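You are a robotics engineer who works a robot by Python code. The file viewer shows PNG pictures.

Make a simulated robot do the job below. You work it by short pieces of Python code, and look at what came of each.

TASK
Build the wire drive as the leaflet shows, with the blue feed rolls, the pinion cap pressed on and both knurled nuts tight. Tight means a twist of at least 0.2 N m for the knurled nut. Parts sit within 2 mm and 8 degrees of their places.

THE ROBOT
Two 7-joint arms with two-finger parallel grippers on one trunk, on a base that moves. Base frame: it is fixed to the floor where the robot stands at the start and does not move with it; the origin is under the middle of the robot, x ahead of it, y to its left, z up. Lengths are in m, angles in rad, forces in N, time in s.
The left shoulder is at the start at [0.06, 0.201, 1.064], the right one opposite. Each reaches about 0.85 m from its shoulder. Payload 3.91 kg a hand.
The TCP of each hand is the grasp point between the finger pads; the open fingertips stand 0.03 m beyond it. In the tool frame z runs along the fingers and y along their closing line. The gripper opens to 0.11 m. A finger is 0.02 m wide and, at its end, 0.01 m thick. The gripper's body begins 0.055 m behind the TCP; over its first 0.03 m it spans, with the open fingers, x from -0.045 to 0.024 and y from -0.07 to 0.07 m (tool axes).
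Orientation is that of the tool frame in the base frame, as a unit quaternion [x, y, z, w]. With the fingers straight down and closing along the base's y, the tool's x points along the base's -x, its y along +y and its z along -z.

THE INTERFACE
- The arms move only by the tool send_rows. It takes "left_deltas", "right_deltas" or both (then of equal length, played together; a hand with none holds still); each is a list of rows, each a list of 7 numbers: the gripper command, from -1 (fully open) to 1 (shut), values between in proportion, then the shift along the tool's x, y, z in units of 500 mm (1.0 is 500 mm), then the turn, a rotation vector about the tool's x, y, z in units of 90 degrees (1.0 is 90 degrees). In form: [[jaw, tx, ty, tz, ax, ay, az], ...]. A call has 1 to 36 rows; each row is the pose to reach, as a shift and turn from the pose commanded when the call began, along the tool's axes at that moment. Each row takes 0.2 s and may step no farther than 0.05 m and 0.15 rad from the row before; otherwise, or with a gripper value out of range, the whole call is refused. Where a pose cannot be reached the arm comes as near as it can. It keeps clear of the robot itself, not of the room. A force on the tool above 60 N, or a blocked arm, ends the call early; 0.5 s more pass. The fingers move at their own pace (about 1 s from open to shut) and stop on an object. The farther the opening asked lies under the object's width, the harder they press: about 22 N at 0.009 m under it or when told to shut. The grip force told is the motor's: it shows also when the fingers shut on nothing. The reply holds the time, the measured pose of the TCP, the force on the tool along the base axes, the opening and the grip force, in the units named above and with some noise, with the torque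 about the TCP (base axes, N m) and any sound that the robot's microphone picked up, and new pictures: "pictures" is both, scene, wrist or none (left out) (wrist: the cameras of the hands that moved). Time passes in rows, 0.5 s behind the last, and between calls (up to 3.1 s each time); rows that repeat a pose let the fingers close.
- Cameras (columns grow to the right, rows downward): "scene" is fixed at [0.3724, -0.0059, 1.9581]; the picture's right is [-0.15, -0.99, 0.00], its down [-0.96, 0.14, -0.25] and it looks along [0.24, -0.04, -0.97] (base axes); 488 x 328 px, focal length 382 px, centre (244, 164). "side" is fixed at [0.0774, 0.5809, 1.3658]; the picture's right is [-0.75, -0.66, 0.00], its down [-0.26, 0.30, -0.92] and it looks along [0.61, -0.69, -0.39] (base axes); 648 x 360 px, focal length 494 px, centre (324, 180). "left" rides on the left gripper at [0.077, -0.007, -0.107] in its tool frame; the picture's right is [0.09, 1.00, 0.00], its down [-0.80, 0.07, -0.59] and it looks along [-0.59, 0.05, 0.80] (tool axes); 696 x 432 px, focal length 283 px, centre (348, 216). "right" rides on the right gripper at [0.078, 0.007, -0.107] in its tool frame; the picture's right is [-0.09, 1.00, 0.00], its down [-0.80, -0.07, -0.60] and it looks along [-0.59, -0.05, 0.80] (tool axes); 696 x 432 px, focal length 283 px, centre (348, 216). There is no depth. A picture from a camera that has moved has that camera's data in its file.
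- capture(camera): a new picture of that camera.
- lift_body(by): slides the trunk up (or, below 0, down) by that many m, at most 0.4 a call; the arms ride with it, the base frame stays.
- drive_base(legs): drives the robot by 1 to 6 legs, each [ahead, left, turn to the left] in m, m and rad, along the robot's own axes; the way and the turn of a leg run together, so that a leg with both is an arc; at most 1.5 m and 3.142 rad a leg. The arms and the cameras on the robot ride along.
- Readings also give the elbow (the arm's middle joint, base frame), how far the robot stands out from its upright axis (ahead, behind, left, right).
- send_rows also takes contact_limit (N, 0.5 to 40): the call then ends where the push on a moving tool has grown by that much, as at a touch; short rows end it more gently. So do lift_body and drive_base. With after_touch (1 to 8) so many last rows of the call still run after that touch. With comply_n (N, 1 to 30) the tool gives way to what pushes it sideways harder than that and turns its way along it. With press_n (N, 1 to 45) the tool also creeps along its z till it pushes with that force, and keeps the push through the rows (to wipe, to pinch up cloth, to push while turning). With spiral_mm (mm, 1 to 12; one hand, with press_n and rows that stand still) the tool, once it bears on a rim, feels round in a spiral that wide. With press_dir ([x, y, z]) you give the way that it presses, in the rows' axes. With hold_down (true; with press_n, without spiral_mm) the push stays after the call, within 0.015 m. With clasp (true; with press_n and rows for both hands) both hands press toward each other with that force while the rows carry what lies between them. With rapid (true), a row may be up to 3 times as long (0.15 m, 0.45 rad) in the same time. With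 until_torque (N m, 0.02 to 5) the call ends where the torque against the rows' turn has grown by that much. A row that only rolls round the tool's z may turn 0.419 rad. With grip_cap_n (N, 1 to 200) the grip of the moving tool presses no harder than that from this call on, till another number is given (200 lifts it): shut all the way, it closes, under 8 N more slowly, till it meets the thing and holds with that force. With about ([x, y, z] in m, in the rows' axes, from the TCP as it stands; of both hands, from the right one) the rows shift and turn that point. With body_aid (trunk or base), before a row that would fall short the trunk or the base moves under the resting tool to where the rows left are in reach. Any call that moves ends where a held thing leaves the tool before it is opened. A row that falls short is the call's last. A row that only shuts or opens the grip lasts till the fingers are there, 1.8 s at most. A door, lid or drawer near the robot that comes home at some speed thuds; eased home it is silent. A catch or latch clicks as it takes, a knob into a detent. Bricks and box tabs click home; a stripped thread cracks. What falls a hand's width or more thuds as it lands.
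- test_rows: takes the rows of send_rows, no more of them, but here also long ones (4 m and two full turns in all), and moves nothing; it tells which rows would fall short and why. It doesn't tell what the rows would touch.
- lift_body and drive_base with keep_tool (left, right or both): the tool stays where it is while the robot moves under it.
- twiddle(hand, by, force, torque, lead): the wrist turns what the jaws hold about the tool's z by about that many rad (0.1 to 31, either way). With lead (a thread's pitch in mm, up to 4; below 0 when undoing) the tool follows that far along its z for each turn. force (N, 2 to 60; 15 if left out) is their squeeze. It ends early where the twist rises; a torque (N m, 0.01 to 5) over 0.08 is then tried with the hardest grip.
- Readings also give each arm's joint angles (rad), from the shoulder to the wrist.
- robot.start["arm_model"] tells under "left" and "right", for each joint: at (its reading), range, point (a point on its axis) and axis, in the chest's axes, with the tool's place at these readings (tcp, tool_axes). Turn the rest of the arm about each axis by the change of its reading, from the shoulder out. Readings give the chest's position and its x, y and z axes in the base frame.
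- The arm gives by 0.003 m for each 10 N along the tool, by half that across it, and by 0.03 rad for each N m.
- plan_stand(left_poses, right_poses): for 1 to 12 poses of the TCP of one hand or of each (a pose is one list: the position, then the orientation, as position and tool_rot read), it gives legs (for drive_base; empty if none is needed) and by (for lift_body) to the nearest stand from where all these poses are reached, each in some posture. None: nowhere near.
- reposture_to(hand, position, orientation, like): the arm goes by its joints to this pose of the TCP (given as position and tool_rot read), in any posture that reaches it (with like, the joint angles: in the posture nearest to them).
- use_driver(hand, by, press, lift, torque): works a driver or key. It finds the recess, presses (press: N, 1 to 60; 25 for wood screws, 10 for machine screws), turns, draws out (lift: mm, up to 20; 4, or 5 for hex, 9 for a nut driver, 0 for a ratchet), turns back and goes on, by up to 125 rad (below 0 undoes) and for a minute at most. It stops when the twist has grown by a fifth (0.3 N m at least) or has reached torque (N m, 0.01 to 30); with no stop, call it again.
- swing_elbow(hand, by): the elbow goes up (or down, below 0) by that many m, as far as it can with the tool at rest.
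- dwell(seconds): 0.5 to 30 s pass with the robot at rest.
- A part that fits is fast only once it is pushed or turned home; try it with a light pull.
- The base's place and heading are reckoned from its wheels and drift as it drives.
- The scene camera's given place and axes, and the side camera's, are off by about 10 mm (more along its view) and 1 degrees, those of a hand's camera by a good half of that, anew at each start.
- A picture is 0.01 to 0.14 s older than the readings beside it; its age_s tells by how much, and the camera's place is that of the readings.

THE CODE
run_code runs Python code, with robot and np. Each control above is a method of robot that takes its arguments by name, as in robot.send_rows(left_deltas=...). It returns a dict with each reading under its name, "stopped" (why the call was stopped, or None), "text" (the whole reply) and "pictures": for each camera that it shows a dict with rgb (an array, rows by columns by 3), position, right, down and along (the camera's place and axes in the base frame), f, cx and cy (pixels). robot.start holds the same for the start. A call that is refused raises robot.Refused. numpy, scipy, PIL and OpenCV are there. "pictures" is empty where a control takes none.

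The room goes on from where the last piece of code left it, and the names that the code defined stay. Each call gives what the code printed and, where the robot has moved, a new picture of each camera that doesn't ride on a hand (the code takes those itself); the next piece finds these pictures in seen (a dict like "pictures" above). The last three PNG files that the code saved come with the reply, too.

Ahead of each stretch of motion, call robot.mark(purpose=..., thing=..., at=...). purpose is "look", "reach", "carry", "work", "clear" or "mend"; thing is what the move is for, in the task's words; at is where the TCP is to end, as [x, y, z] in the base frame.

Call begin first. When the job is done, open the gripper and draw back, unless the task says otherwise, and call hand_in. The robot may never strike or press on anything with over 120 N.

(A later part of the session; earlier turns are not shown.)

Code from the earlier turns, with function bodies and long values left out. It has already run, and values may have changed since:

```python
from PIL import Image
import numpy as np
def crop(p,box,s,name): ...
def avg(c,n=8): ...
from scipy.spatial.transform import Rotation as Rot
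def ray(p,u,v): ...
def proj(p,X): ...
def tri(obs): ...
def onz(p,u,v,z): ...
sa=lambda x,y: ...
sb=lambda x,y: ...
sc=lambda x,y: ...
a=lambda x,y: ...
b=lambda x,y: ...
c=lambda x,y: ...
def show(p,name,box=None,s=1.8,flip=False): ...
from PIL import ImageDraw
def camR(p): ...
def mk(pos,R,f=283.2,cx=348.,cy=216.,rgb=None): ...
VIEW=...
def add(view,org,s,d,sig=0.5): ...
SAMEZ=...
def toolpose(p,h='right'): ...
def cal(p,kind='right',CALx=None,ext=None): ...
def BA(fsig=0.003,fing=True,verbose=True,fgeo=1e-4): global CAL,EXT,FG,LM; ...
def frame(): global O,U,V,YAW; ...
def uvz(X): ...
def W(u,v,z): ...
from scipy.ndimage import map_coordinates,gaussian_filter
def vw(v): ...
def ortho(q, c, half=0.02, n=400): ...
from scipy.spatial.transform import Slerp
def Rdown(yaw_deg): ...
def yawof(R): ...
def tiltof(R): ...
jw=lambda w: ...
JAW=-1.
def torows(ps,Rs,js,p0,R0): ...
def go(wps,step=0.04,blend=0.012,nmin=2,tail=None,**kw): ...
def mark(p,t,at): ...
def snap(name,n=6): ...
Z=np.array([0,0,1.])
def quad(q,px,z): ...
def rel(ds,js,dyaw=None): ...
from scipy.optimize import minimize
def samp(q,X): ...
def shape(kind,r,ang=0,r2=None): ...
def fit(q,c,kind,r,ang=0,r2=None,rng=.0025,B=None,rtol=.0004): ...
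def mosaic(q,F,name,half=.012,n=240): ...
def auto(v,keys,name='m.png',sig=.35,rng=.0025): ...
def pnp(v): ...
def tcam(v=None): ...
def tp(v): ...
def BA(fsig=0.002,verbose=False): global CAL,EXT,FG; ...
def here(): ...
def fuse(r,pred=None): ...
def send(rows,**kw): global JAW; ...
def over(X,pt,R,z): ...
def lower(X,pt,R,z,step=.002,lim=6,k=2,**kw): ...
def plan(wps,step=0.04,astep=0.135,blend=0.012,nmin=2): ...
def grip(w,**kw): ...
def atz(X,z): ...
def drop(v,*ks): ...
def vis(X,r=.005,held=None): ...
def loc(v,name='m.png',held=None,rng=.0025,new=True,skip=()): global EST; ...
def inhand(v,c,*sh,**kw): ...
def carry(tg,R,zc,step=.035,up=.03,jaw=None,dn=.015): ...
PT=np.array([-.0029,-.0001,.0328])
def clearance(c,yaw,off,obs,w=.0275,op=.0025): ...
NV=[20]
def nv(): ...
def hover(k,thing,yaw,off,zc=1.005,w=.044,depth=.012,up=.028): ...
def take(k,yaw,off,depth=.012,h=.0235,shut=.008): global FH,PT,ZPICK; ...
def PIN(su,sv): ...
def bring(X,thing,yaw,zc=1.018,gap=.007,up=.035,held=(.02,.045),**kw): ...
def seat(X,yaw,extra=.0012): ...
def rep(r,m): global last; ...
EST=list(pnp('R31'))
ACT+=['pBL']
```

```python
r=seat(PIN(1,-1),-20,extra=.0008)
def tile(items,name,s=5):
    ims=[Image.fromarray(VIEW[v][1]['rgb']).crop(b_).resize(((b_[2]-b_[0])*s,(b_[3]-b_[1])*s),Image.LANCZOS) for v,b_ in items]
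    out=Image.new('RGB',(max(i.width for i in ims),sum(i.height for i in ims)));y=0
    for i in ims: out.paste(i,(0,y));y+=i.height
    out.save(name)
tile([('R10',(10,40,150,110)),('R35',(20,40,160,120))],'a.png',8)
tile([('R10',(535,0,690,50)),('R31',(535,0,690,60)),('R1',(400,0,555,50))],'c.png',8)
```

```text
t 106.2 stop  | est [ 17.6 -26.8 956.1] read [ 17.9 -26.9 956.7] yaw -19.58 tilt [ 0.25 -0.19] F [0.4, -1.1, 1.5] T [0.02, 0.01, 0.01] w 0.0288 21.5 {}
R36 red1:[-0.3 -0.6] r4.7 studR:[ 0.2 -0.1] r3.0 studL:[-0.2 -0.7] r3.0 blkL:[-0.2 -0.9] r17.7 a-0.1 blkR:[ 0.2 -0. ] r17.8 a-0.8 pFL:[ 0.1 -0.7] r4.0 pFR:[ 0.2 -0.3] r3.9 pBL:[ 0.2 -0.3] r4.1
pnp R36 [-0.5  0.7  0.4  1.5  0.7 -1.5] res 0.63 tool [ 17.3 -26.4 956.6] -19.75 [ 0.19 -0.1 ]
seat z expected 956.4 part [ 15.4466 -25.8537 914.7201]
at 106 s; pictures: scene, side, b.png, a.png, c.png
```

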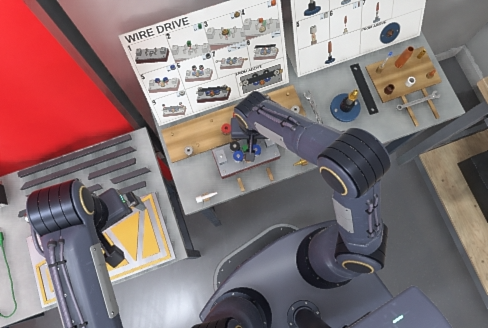

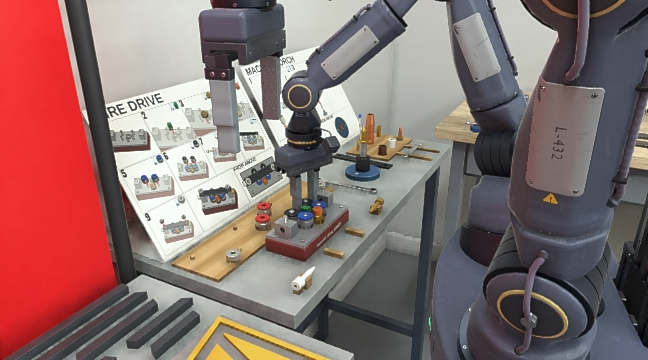

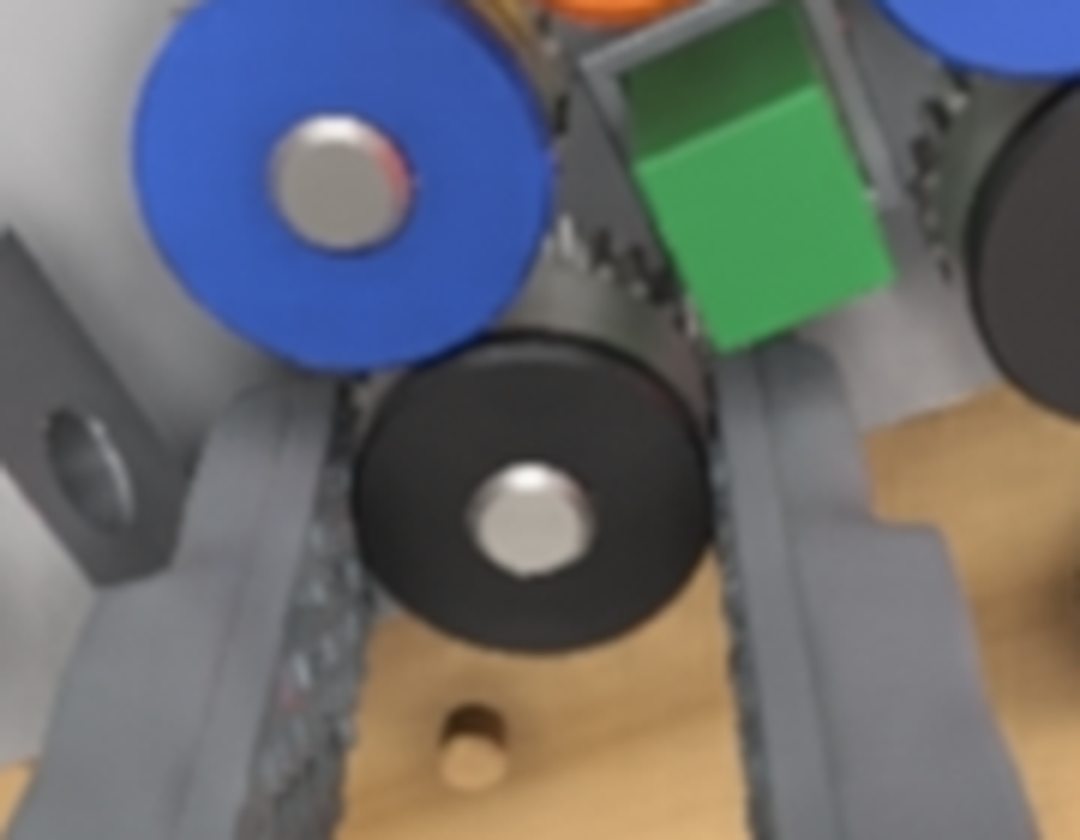

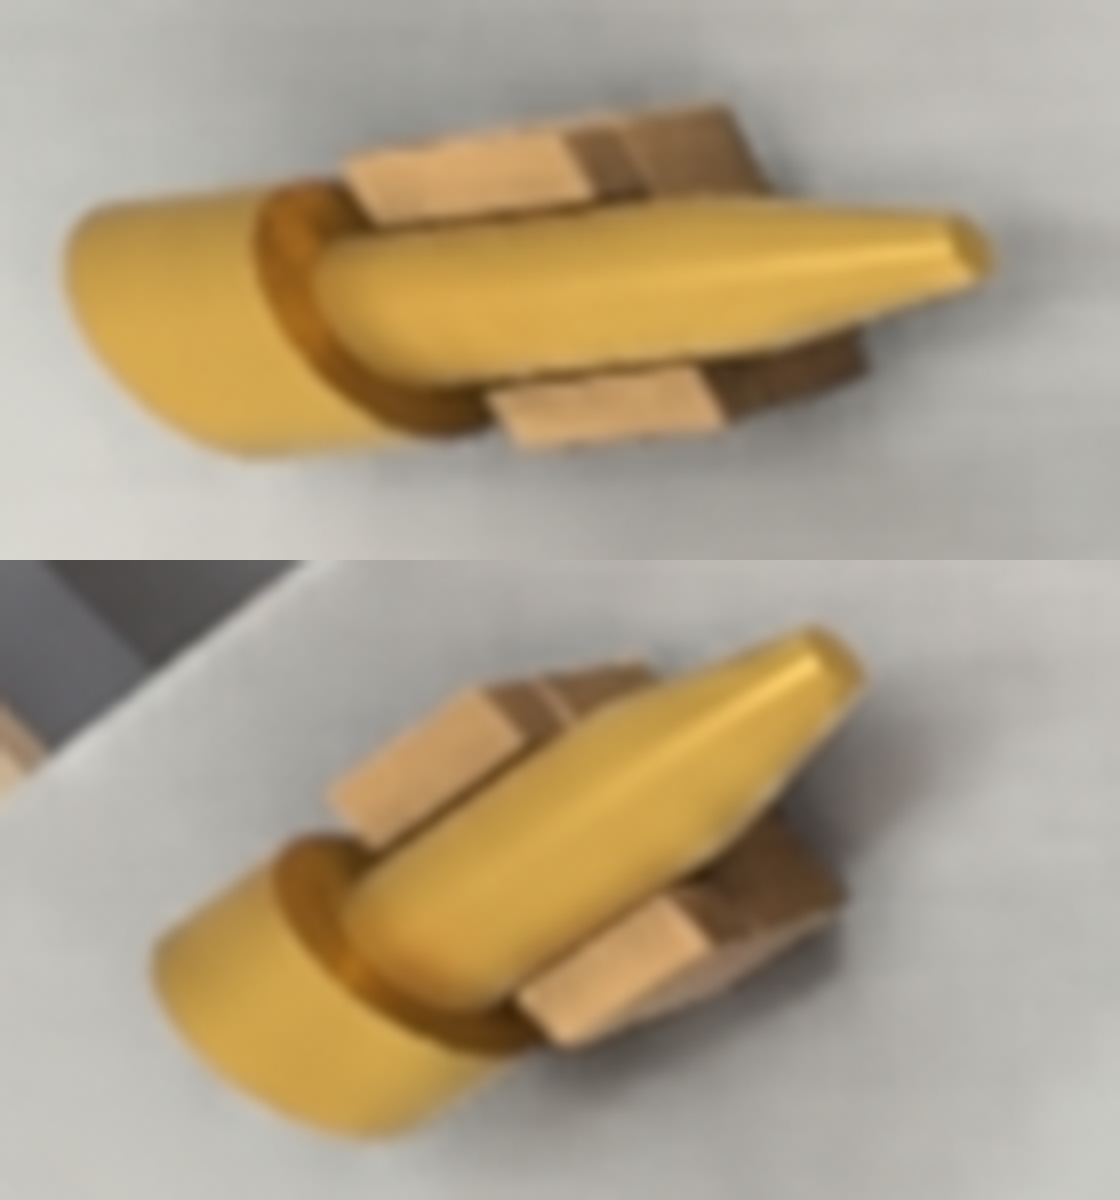

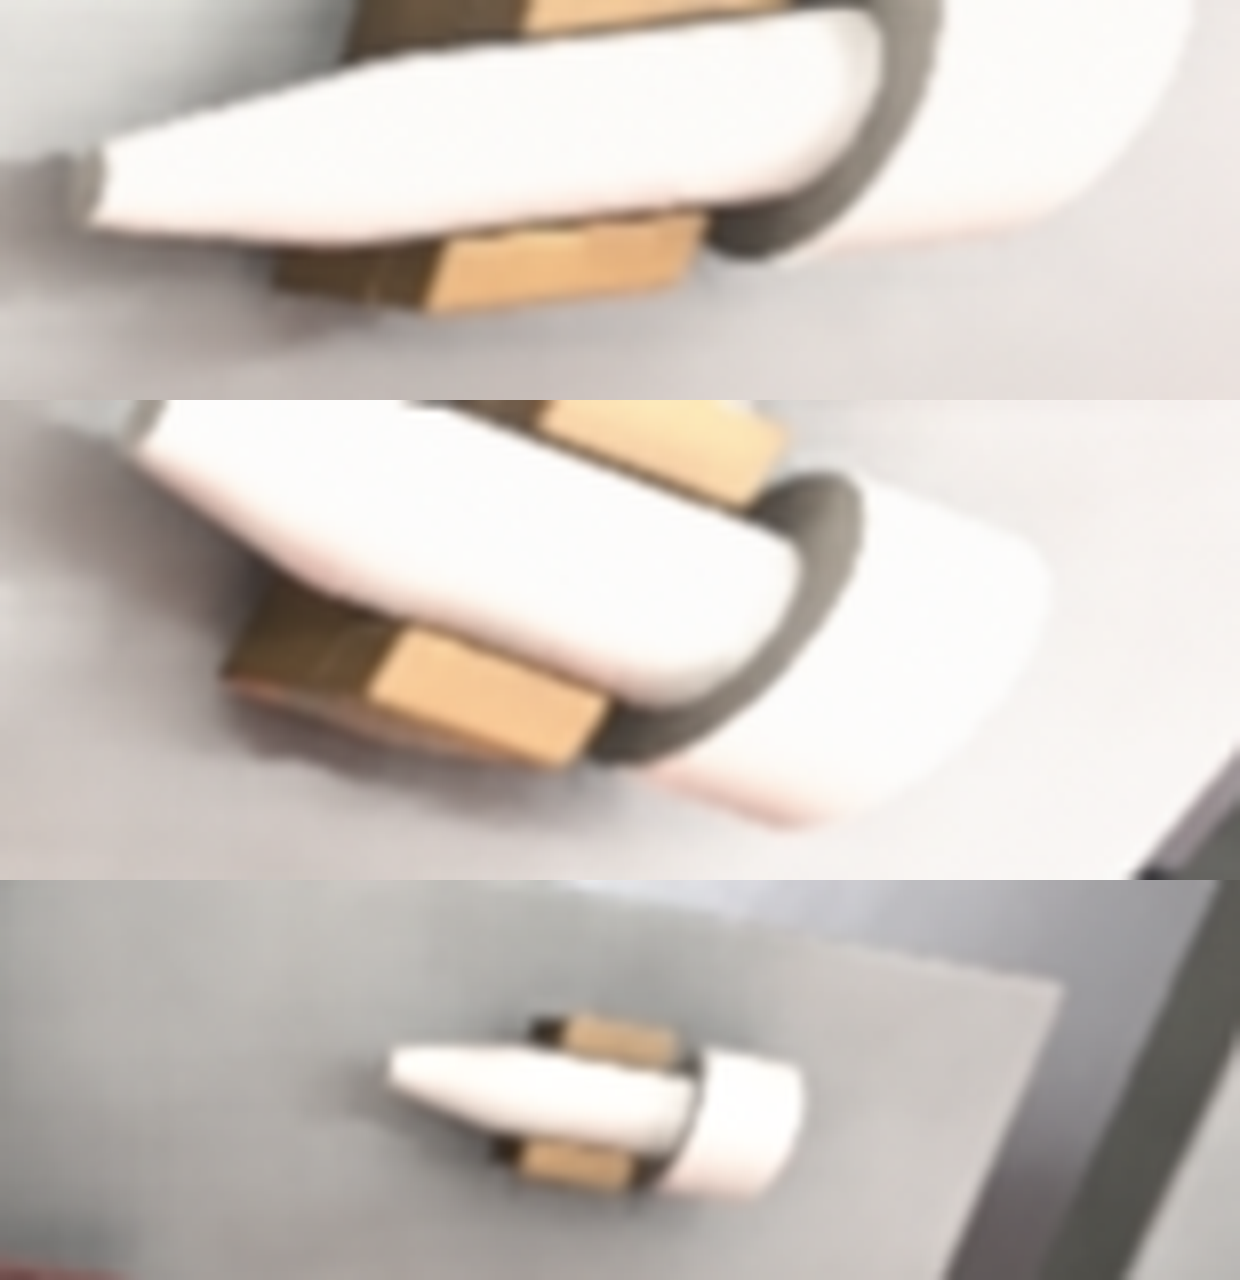

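```python
px=lambda o,p:np.array(o)+np.array(p)/8
bt=tri([(vw('R10'),px((10,40),(972,251))),(vw('R35'),px((20,40),(840,95)))]);bs=tri([(vw('R10'),px((10,40),(383,308))),(vw('R35'),px((20,40),(413,385)))])
wt=tri([(vw('R10'),px((535,0),(88,185))),(vw('R1'),px((400,0),(388,185))),(vw('L1'),np.array([0,10])+np.array([917,232])/4.6)])
print(uvz(bt[0]),bt[1],uvz(bs[0]),bs[1],uvz(wt[0]),wt[1])
def gcurves(q,S,a,d):
    # S shoulder centre, a unit axis toward tip, d=(Lhead,Rhead,Rshank,Lcyl,Ltip,Rtip)
    Lh,Rh,Rs,Lc,Lt,Rt=d;c=q['position']-S;ca=c@a;e1=c-ca*a;D=np.linalg.norm(e1);e1/=D;e2=np.cross(a,e1);out=[]
    P=lambda s,r,t:S+np.outer(s*np.ones_like(t),a)+(r*np.cos(t))[:,None]*e1+(r*np.sin(t))[:,None]*e2
    n=np.linspace(.05,.95,12)
    for sg in (1,-1):
        for s0,s1,r0,r1 in [(-Lh,0,Rh,Rh),(.002,Lc,Rs,Rs),(Lc,Lt,Rs,Rt)]:
            r=r0+(r1-r0)*n;out.append(P(s0+(s1-s0)*n,r,sg*np.arccos(r/D)))
    t=np.linspace(-1.4,1.4,16)
    out+= [P(0,Rh,t),P(-Lh,Rh,t),P(Lt,Rt,t[::2])]
    if ca>.02: out.append(P(0,Rs,t))
    return out
def escore(q,curves,sig=0,mask=None):
    key='g%s'%sig
    if key not in q: q[key]=gaussian_filter(np.sqrt(q['rgb'].astype(float)+10)*16,(sig,sig,0))
    im=q[key];A=[];N=[]
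    for c in curves:
        uv=proj(q,c);t=np.gradient(uv,axis=0);t/=np.linalg.norm(t,axis=1)[:,None]+1e-9;A.append(uv);N.append(np.c_[-t[:,1],t[:,0]])
    A=np.vstack(A)-.5;N=np.vstack(N)*(.6+.5*sig)
    g=np.linalg.norm([map_coordinates(im[...,i],(A+N).T[::-1],order=1,mode='nearest')-map_coordinates(im[...,i],(A-N).T[::-1],order=1,mode='nearest') for i in range(3)],axis=0)
    ok=(A[:,0]>0)&(A[:,1]>0)&(A[:,0]<im.shape[1]-1);return np.sqrt(g*ok+1).mean()
def overlay(qs,cf,name,W_=600):
    ims=[]
    for q in qs:
        uv=np.vstack([proj(q,c) for c in cf(q)]);m=(uv.min(0)+uv.max(0))/2;h=int(np.ptp(uv,axis=0).max()*.6+4);x0,y0=int(m[0])-h,int(m[1])-h;s=W_/(2*h)
        im=Image.fromarray(q['rgb']).crop((x0,y0,x0+2*h,y0+2*h)).resize((W_,W_),Image.LANCZOS);d=ImageDraw.Draw(im)
        for x,y in (uv-[x0,y0])*s: d.ellipse([x-1.3,y-1.3,x+1.3,y+1.3],fill=(0,120,255))
        ims.append(np.array(im))
    Image.fromarray(np.hstack(ims)).save(name)
def gfit(qs,S,a,d,free=True,sigs=(1.5,0)):
    e1=np.cross(a,Z);e1/=np.linalg.norm(e1)
    def un(x):
        aa=a+x[3]*.03*e1+x[4]*.03*Z;return S+x[:3]/1e3,aa/np.linalg.norm(aa),np.array(d)+(x[5:]/1e3*[1,.4,.3,1,1,.3] if free else 0)
    x=np.zeros(11 if free else 5)
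    for sg in sigs:
        f=lambda x:-sum(escore(q,gcurves(q,*un(x)),sg) for q in qs)+.002*x@x
        x=minimize(f,x,method='Nelder-Mead',options=dict(initial_simplex=np.r_[[x],x+(.7 if sg else .3)*np.eye(len(x))],xatol=.02,fatol=1e-3,maxfev=1500,adaptive=True)).x
    S_,a_,d_=un(x);print('S',(uvz(S_)*1e3).round(1),'axis u,z deg',np.degrees([a_@U,a_[2]]).round(1),'d',(d_*1e3).round(1));return S_,a_,d_
qs=[vw(v) for v in ['R10','R35','R14','R23']]
GB=gfit(qs,bs[0],V,(.012,.0085,.005,.027,np.linalg.norm(bt[0]-bs[0]),.0023));overlay(qs,lambda q:gcurves(q,*GB),'a.png',400)
qs=[vw(v) for v in ['R10','R31','R1','L1']]
GW=gfit(qs,wt[0]+V*GB[2][4],-V,GB[2]);overlay(qs,lambda q:gcurves(q,*GW),'b.png',400)
```

```text
[-0.0856 -0.1171  0.8976] [array([ 0.5, -0. ]), array([-0.4,  0.1])] [-0.0861 -0.164   0.8966] [array([-0.,  0.]), array([ 0., -0.])] [-0.0859  0.117   0.8983] [array([0.7, 1.1]), array([-0.3,  0.1]), array([ 0. , -0.6])]
S [ -85.7 -164.2  896.2] axis u,z deg [ 0.2 -0.2] d [14.4  8.7  4.9 30.  45.7  2. ]
S [-86.3 163.5 896.4] axis u,z deg [0.4 0.3] d [15.7  8.5  5.  29.4 46.   2.1]
at 106 s; pictures: a.png, b.png
```

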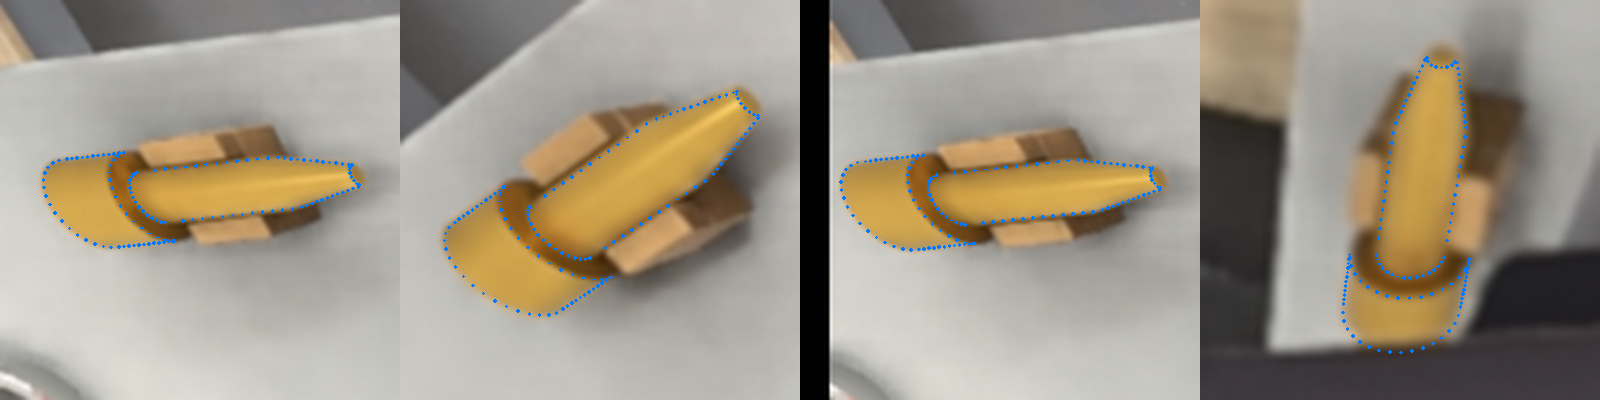

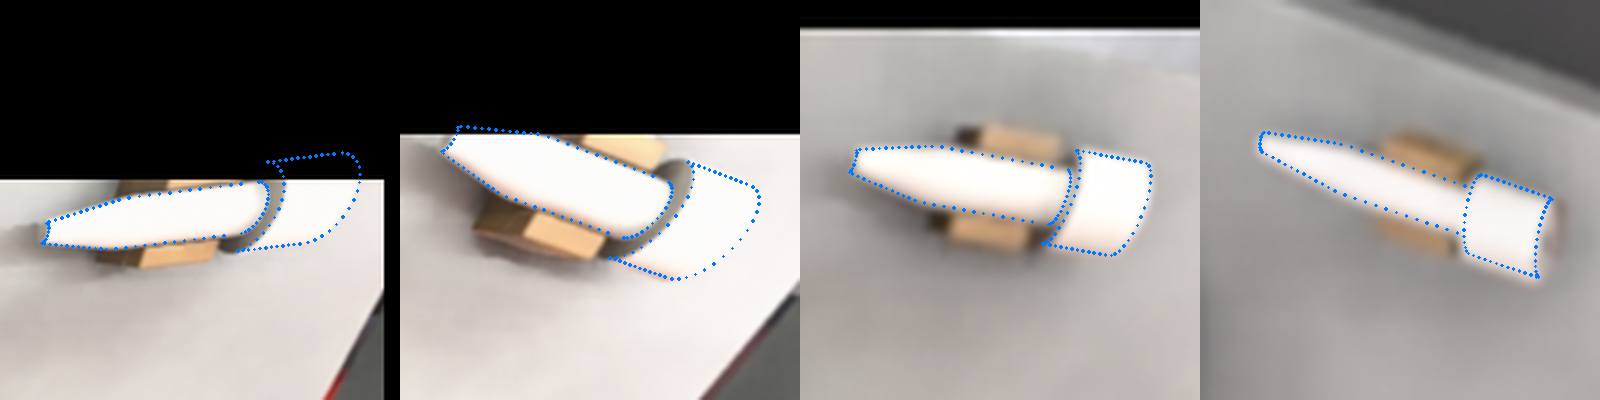

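```python
GD=np.array([.015,.0086,.00495,.030,.046,.002])
mark('clear','black pressure roll',atz(EST[0],1.0));grip(.034)
ACT+=['pBR']
Rp=Rdown(-90);GP=np.array([-.012,0,.0235]);tg=GW[0]-Rp@GP;p0=EST[0].copy()
wps=[(p0+.032*Z,EST[1],JAW),(W(0,-.005,1.003),Rdown(-27),jw(.032)),(W(-.065,.09,.998),Rdown(-75),jw(.032)),(tg+.04*Z-.008*V,Rp,jw(.032)),(tg+.024*Z,Rp,jw(.032))]
rows,_=plan(wps,step=.033,blend=.012);t_=robot.test_rows(right_deltas=rows)['text'];print(t_)
if 'every row' in t_:
    mark('reach','white wire guide',tg);send(rows);v=nv();q=loc(v,'a.png');show(q,'b.png')
```

```text
t 107.0 stop  | est [ 17.  -26.8 956.1] read [ 16.8 -27.1 955.7] yaw -19.54 tilt [ 0.25 -0.18] F [-0.3, 0.7, 0.0] T [0.01, -0.01, -0.02] w 0.0342 0.0 {'right_mean force': [0.4, 0.1, 1.4]}
every row is in reach
t 111.0 stop  | est [-86.6 176.2 944.3] read [-87.  177.  944.7] yaw -90.32 tilt [ 0.14 -0.13] F [0.0, 0.0, 0.4] T [-0.03, 0.0, -0.03] w 0.0309 0.1 {}
R37 nut1:[-0.5  0.1] r4.1
pnp R37 [ 0.6  0.1  0.6 -0.1 -1.   0.4] res 0.08 tool [-86.9 176.6 944.8] -90.32 [ 0.18 -0.1 ]
at 111 s; pictures: scene, side, a.png, b.png
```

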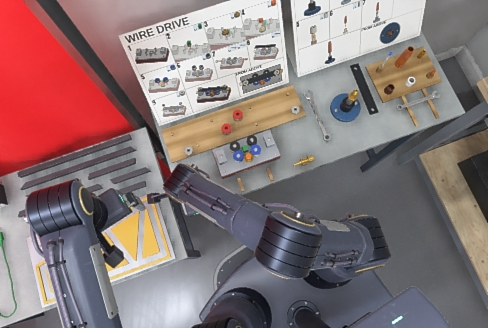

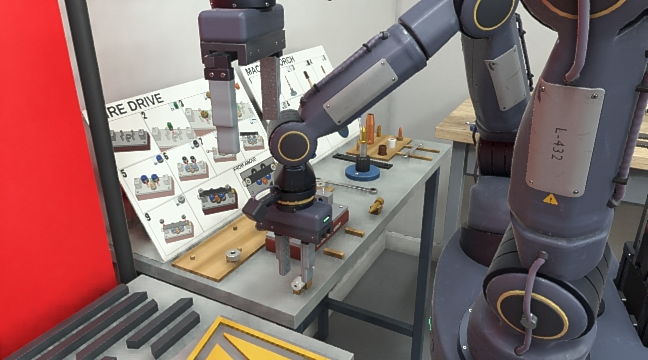

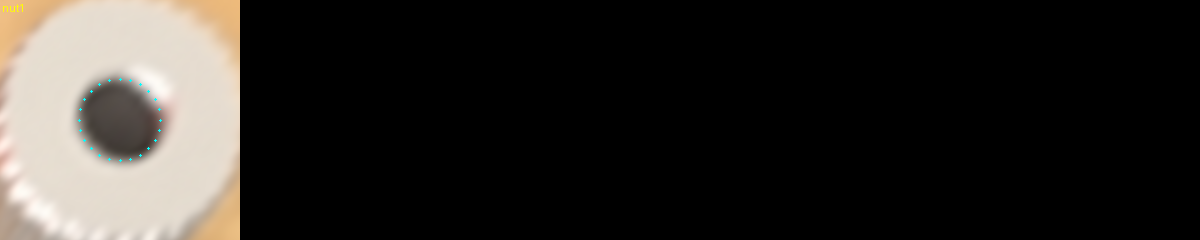

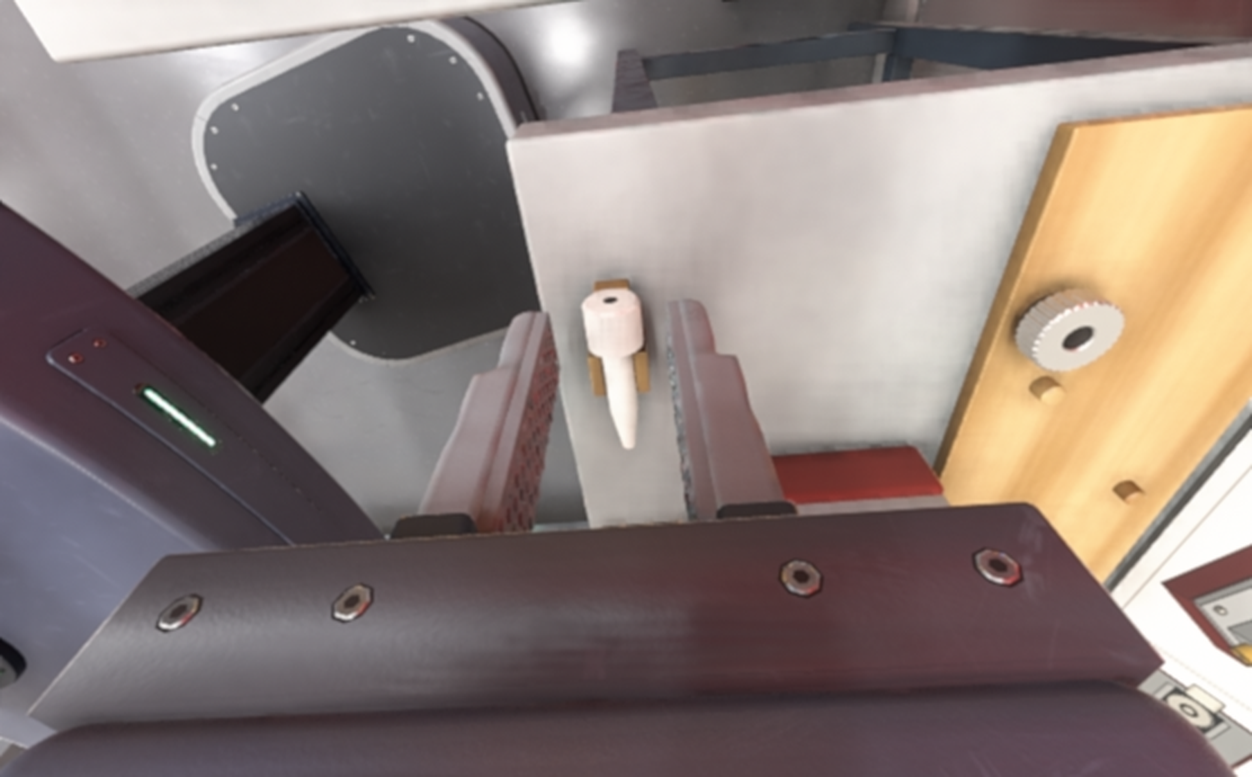

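```python
f=fit(q,GW[0]+.015*V,'c',.0022,B=np.array([U,Z]),rng=.003);uvh=proj(q,f['c']);rear=onz(q,*uvh,.8963);print(uvh*1.8,uvz(rear)*1e3,uvz(onz(q,629/1.8,446/1.8,.8963))*1e3)
S_=rear-.015*V;print(uvz(S_)-uvz(GW[0]));assert np.linalg.norm(S_-GW[0])<.002
r=lower(S_,GP,Rp,.8963+GP[2],step=.0045,lim=5)
assert abs(r['right_force'][2])<2.5 and not r['stopped']
grip(0);v=nv();q=loc(v,'m.png');show(q,'a.png',(260,130,430,310),6);VW=v
t=tcam(v);zt=EST[0][2]-.8963;overlay([t],lambda q:gcurves(q,np.array([-.012,0,zt]),np.array([-1.,0,0]),GD),'b.png',900)
```

```text
[610.5601 300.5626] [-87.3179 178.788  896.3   ] [-87.2723 116.4271 896.3   ]
[-0.001   0.0003 -0.0001]
t 112.6 stop  | est [-86.8 175.2 919.2] read [-86.3 174.6 918.6] yaw -89.84 tilt [-0.24  0.44] F [-0.4, 0.4, 0.1] T [0.01, 0.05, 0.0] w 0.0309 0.1 {}
t 113.4 stop  | est [-86.3 175.  919.1] read [-85.9 174.8 918.9] yaw -89.88 tilt [-0.27  0.32] F [-0.2, 0.2, 0.5] T [0.03, 0.01, -0.01] w 0.0165 22.1 {'right_mean force': [-0.06, 0.18, 0.18]}
R38 nut1:[-0.5  0. ] r4.0
pnp R38 [ 0.7  0.6  0.6  0.2 -1.   0.8] res 0.09 tool [-85.6 174.6 918.6] -89.91 [-0.26  0.38]
at 113 s; pictures: scene, side, m.png, a.png, b.png
```

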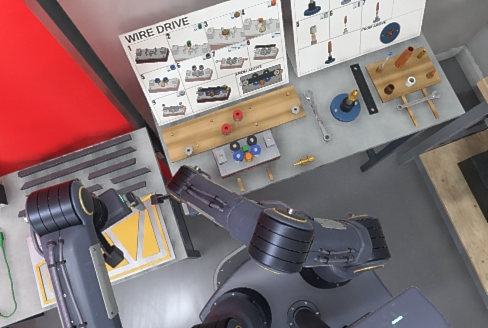

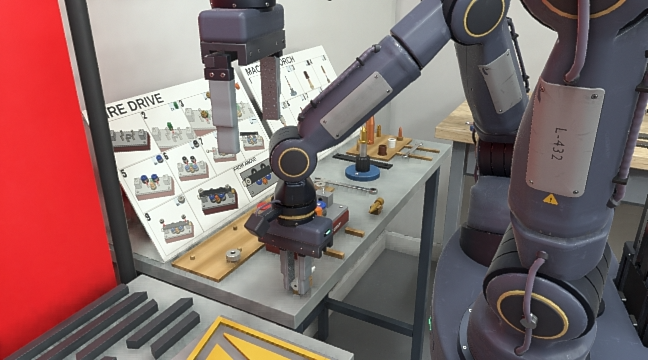

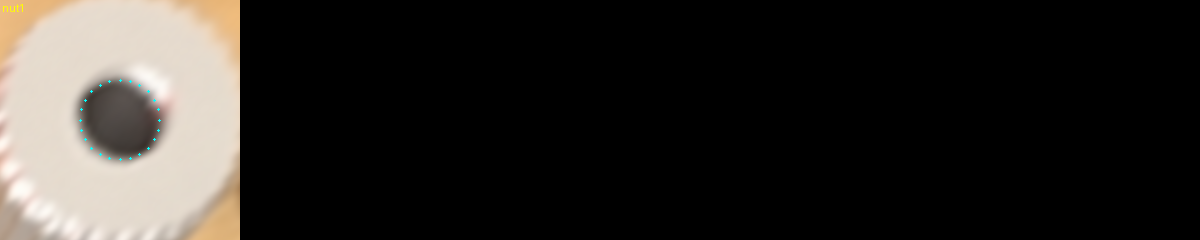

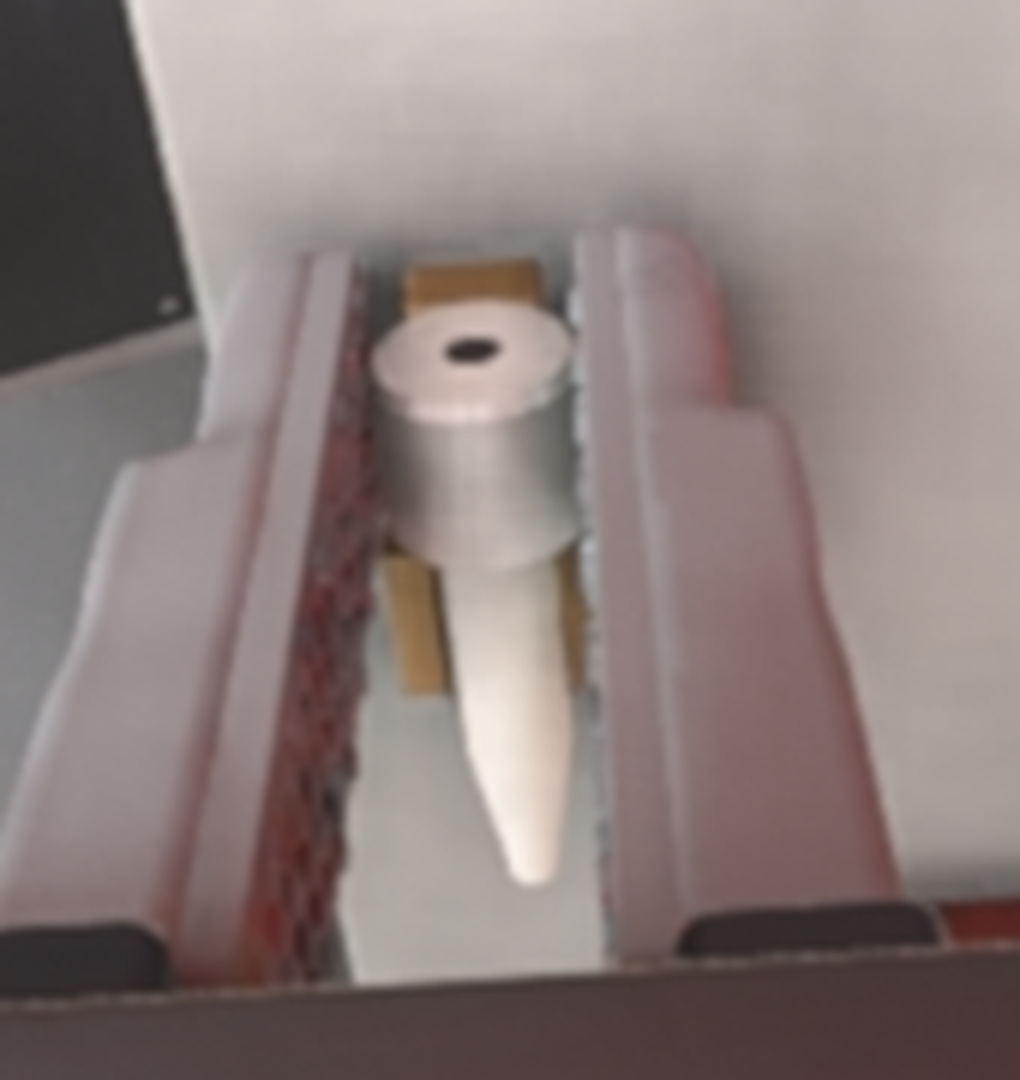

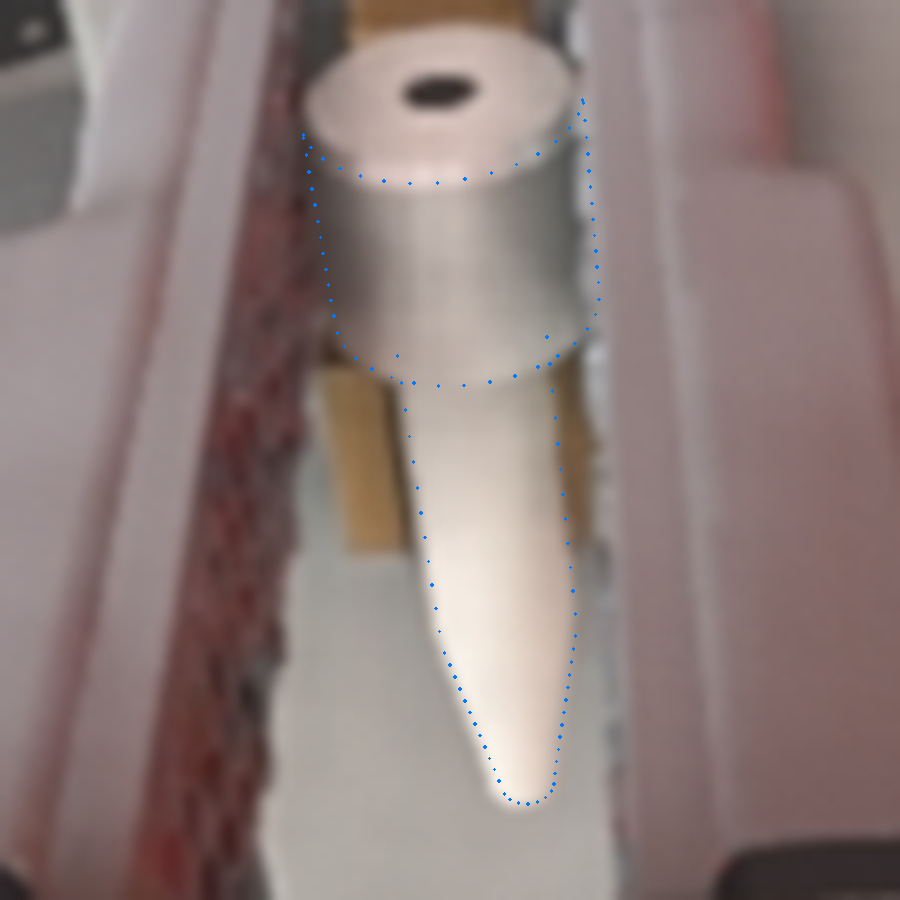

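```python
GP=np.array([-.012,-.0002,.0227]);ZH=.9308
def gpose(v,R,du=0,dz=0): return W(du,v,ZH+dz)-R@GP
mark('carry','white wire guide',gpose(.0837,Rp));p0=EST[0].copy();tg=gpose(.1375,Rp)
r=go([(p0+.022*Z,EST[1],JAW),(tg+.012*V-.035*U+.002*Z,Rp,JAW),(tg+.008*V,Rp,JAW),(tg,Rp,JAW)],step=.025,blend=.007)
v=nv();q=loc(v,'m.png',held=(.06,.03));show(q,'a.png');show(q,'b.png',(260,130,430,310),6);Lq=avg('left');show(Lq,'c.png',(60,20,300,200),5)
```

```text
t 115.6 stop  | est [  0.  149.8 954. ] read [ -0.1 150.1 954.6] yaw -89.85 tilt [ 0.02 -0.28] F [0.2, 0.9, -0.1] T [0.03, 0.01, 0.0] w 0.0165 21.6 {}
R39 nut1:[0.6 0.3] r4.2
pnp R39 [ 0.1 -0.4  0.2 -0.5 -0.2 -0.1] res 0.07 tool [ -0.8 149.9 954.8] -89.91 [ 0.07 -0.27]
at 116 s; pictures: scene, side, a.png, b.png, c.png
```

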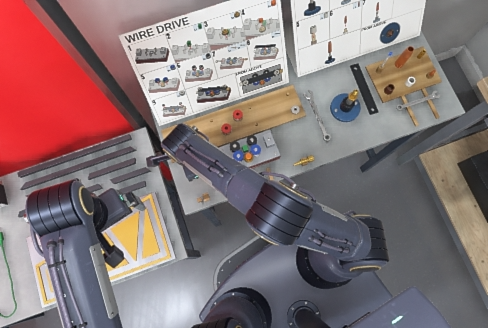

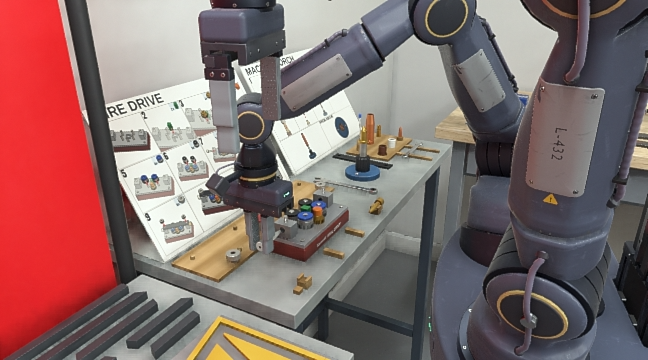

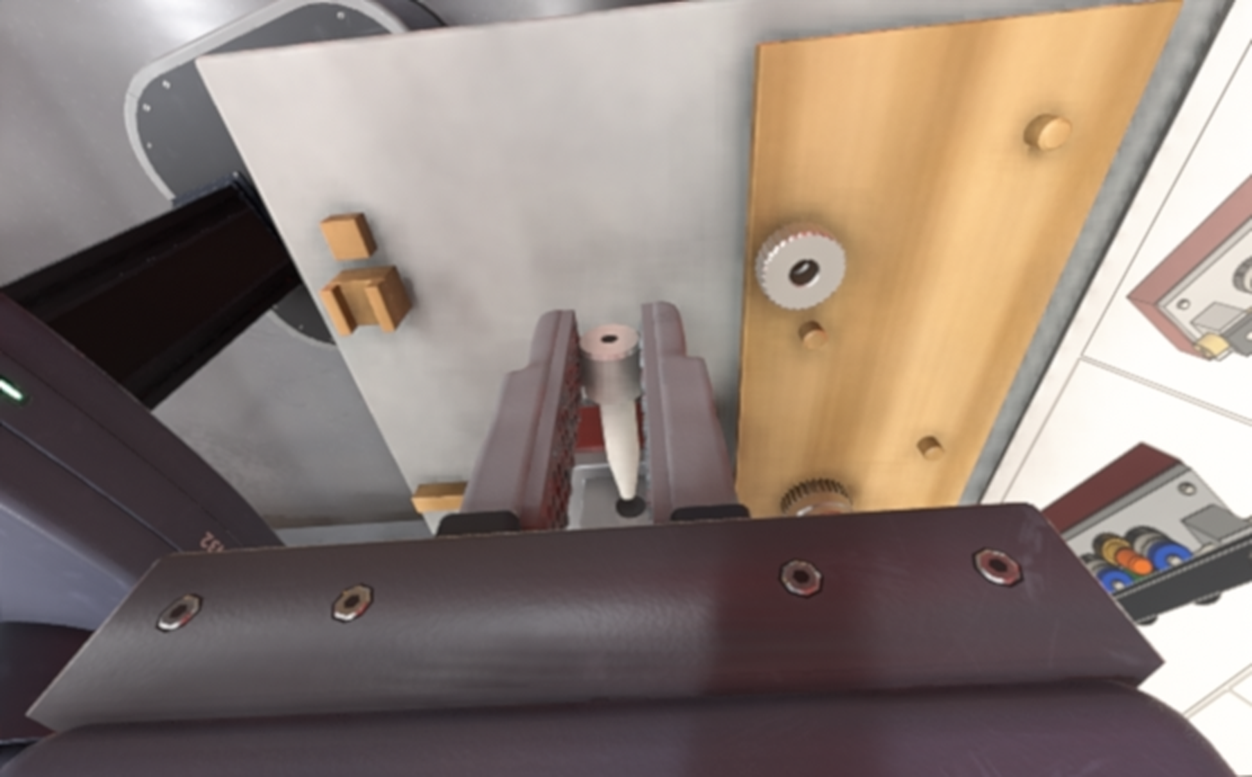

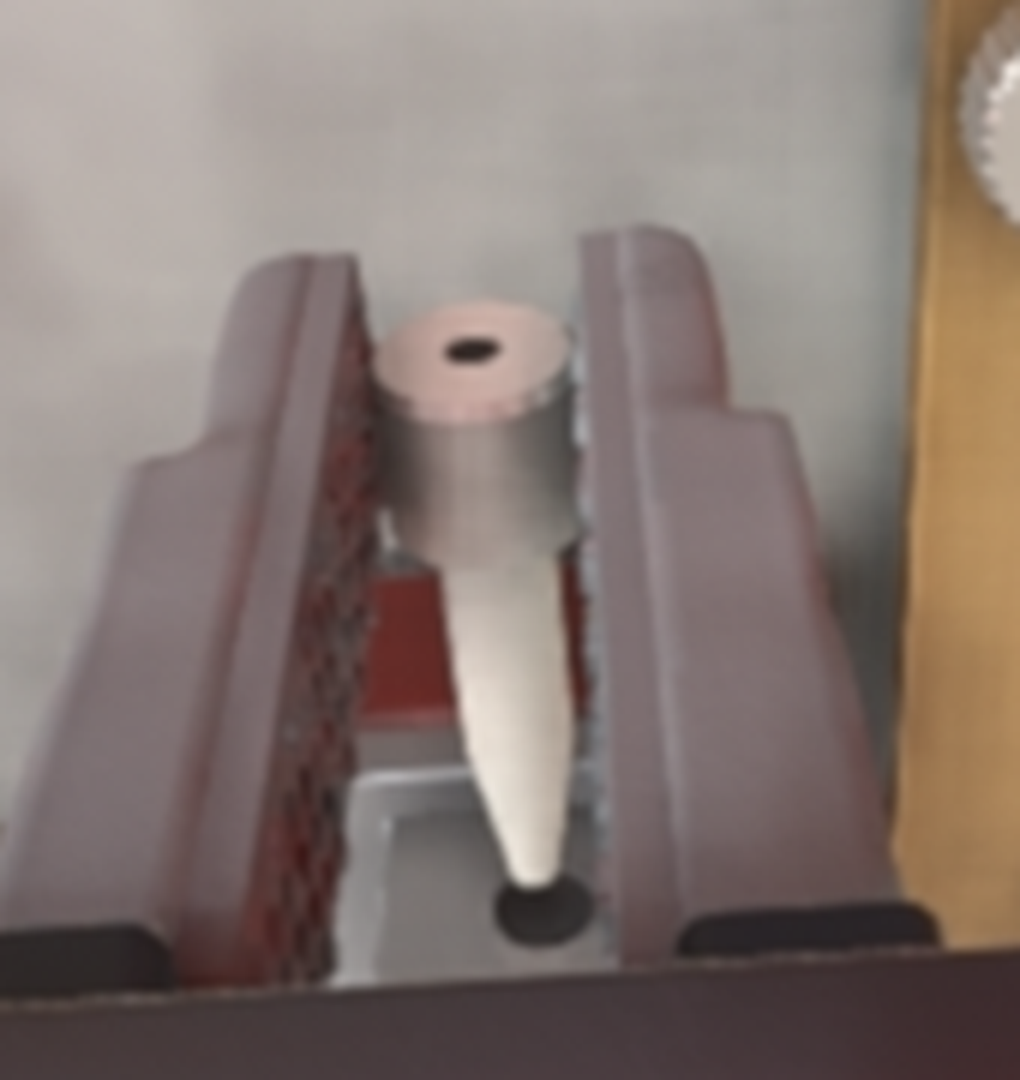

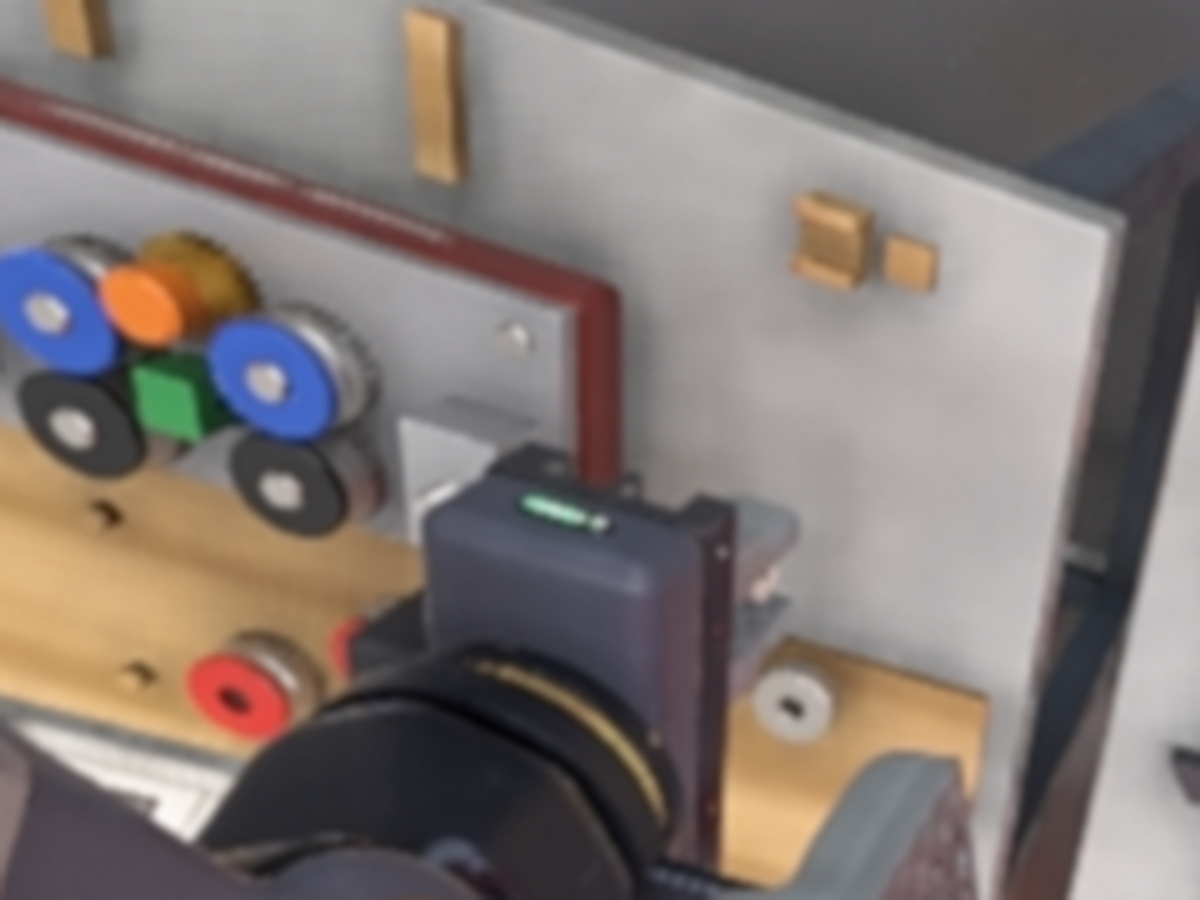

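```python
add(v,(260,130),6,dict(holeL=(543,909)));EST=list(pnp(v));print('tip',uvz(EST[0]+EST[1]@(GP+[-.046,0,0]))*1e3,uvz(LM['holeL'])*1e3)
ZH=.9307
def slide(vs,R,step=.003,k=2,lim=7,du=0,dz=0,hold=0,**kw):
    p0,R0=here();t=gpose(vs,R,du,dz);dv=(t-p0)@V;n=max(k+1,int(np.ceil(abs(dv)/step)));sl=Slerp([0,1],Rot.from_matrix([R0,R]));lat=t-p0-dv*V
    rows=torows([p0+lat*min(1,i/k)+dv*V*i/n for i in range(1,n+1)],[sl(min(1,i/k)).as_matrix() for i in range(1,n+1)],[JAW]*n,p0,R0)
    return send(rows+rows[-1:]*hold,contact_limit=lim,**kw)
r=slide(.0822,Rp)
v=nv();q=loc(v,'m.png',held=(.06,.03));show(q,'b.png',(260,130,430,310),6);print('shoulder',uvz(EST[0]+EST[1]@GP)*1e3);show(avg('side'),'c.png',(240,180,360,270),9)
```

```text
pnp R39 [ 0.6 -0.8 -0.6 -0.3 -0.1  0.7] res 0.34 tool [ -0.4 149.5 954. ] -89.86 [ 0.07 -0.25]
tip [ -0.4173  91.3821 931.5143] [ -0.1292  83.424  930.5428]
t 119.7 stop  | est [  0.1  94.9 953.2] read [ -0.1  95.6 953.1] yaw -89.79 tilt [0.08 0.14] F [-2.0, 2.5, -1.4] T [0.07, 0.05, 0.0] w 0.0165 22.4 {}
R40 red1:[ 0.1 -0.8] r4.6 nut1:[-0.1 -0.5] r4.3 studL:[-0.7 -1.2] r3.0 blkL:[-2.6 -0.8] r17.7 a1.3
pnp R40 [ 1.5 -0.  -1.1 -0.4  0.3  0.9] res 3.73 tool [  0.6  95.2 952.4] -89.81 [0.05 0.18]
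dropped blkL 3.7
pnp R40 [ 1.3  0.  -0.9 -0.3 -0.2  0.2] res 0.5 tool [  0.4  95.3 952.6] -89.85 [0.08 0.18]
shoulder [  0.2946  83.4198 929.8119]
at 120 s; pictures: scene, side, m.png, b.png, c.png
```

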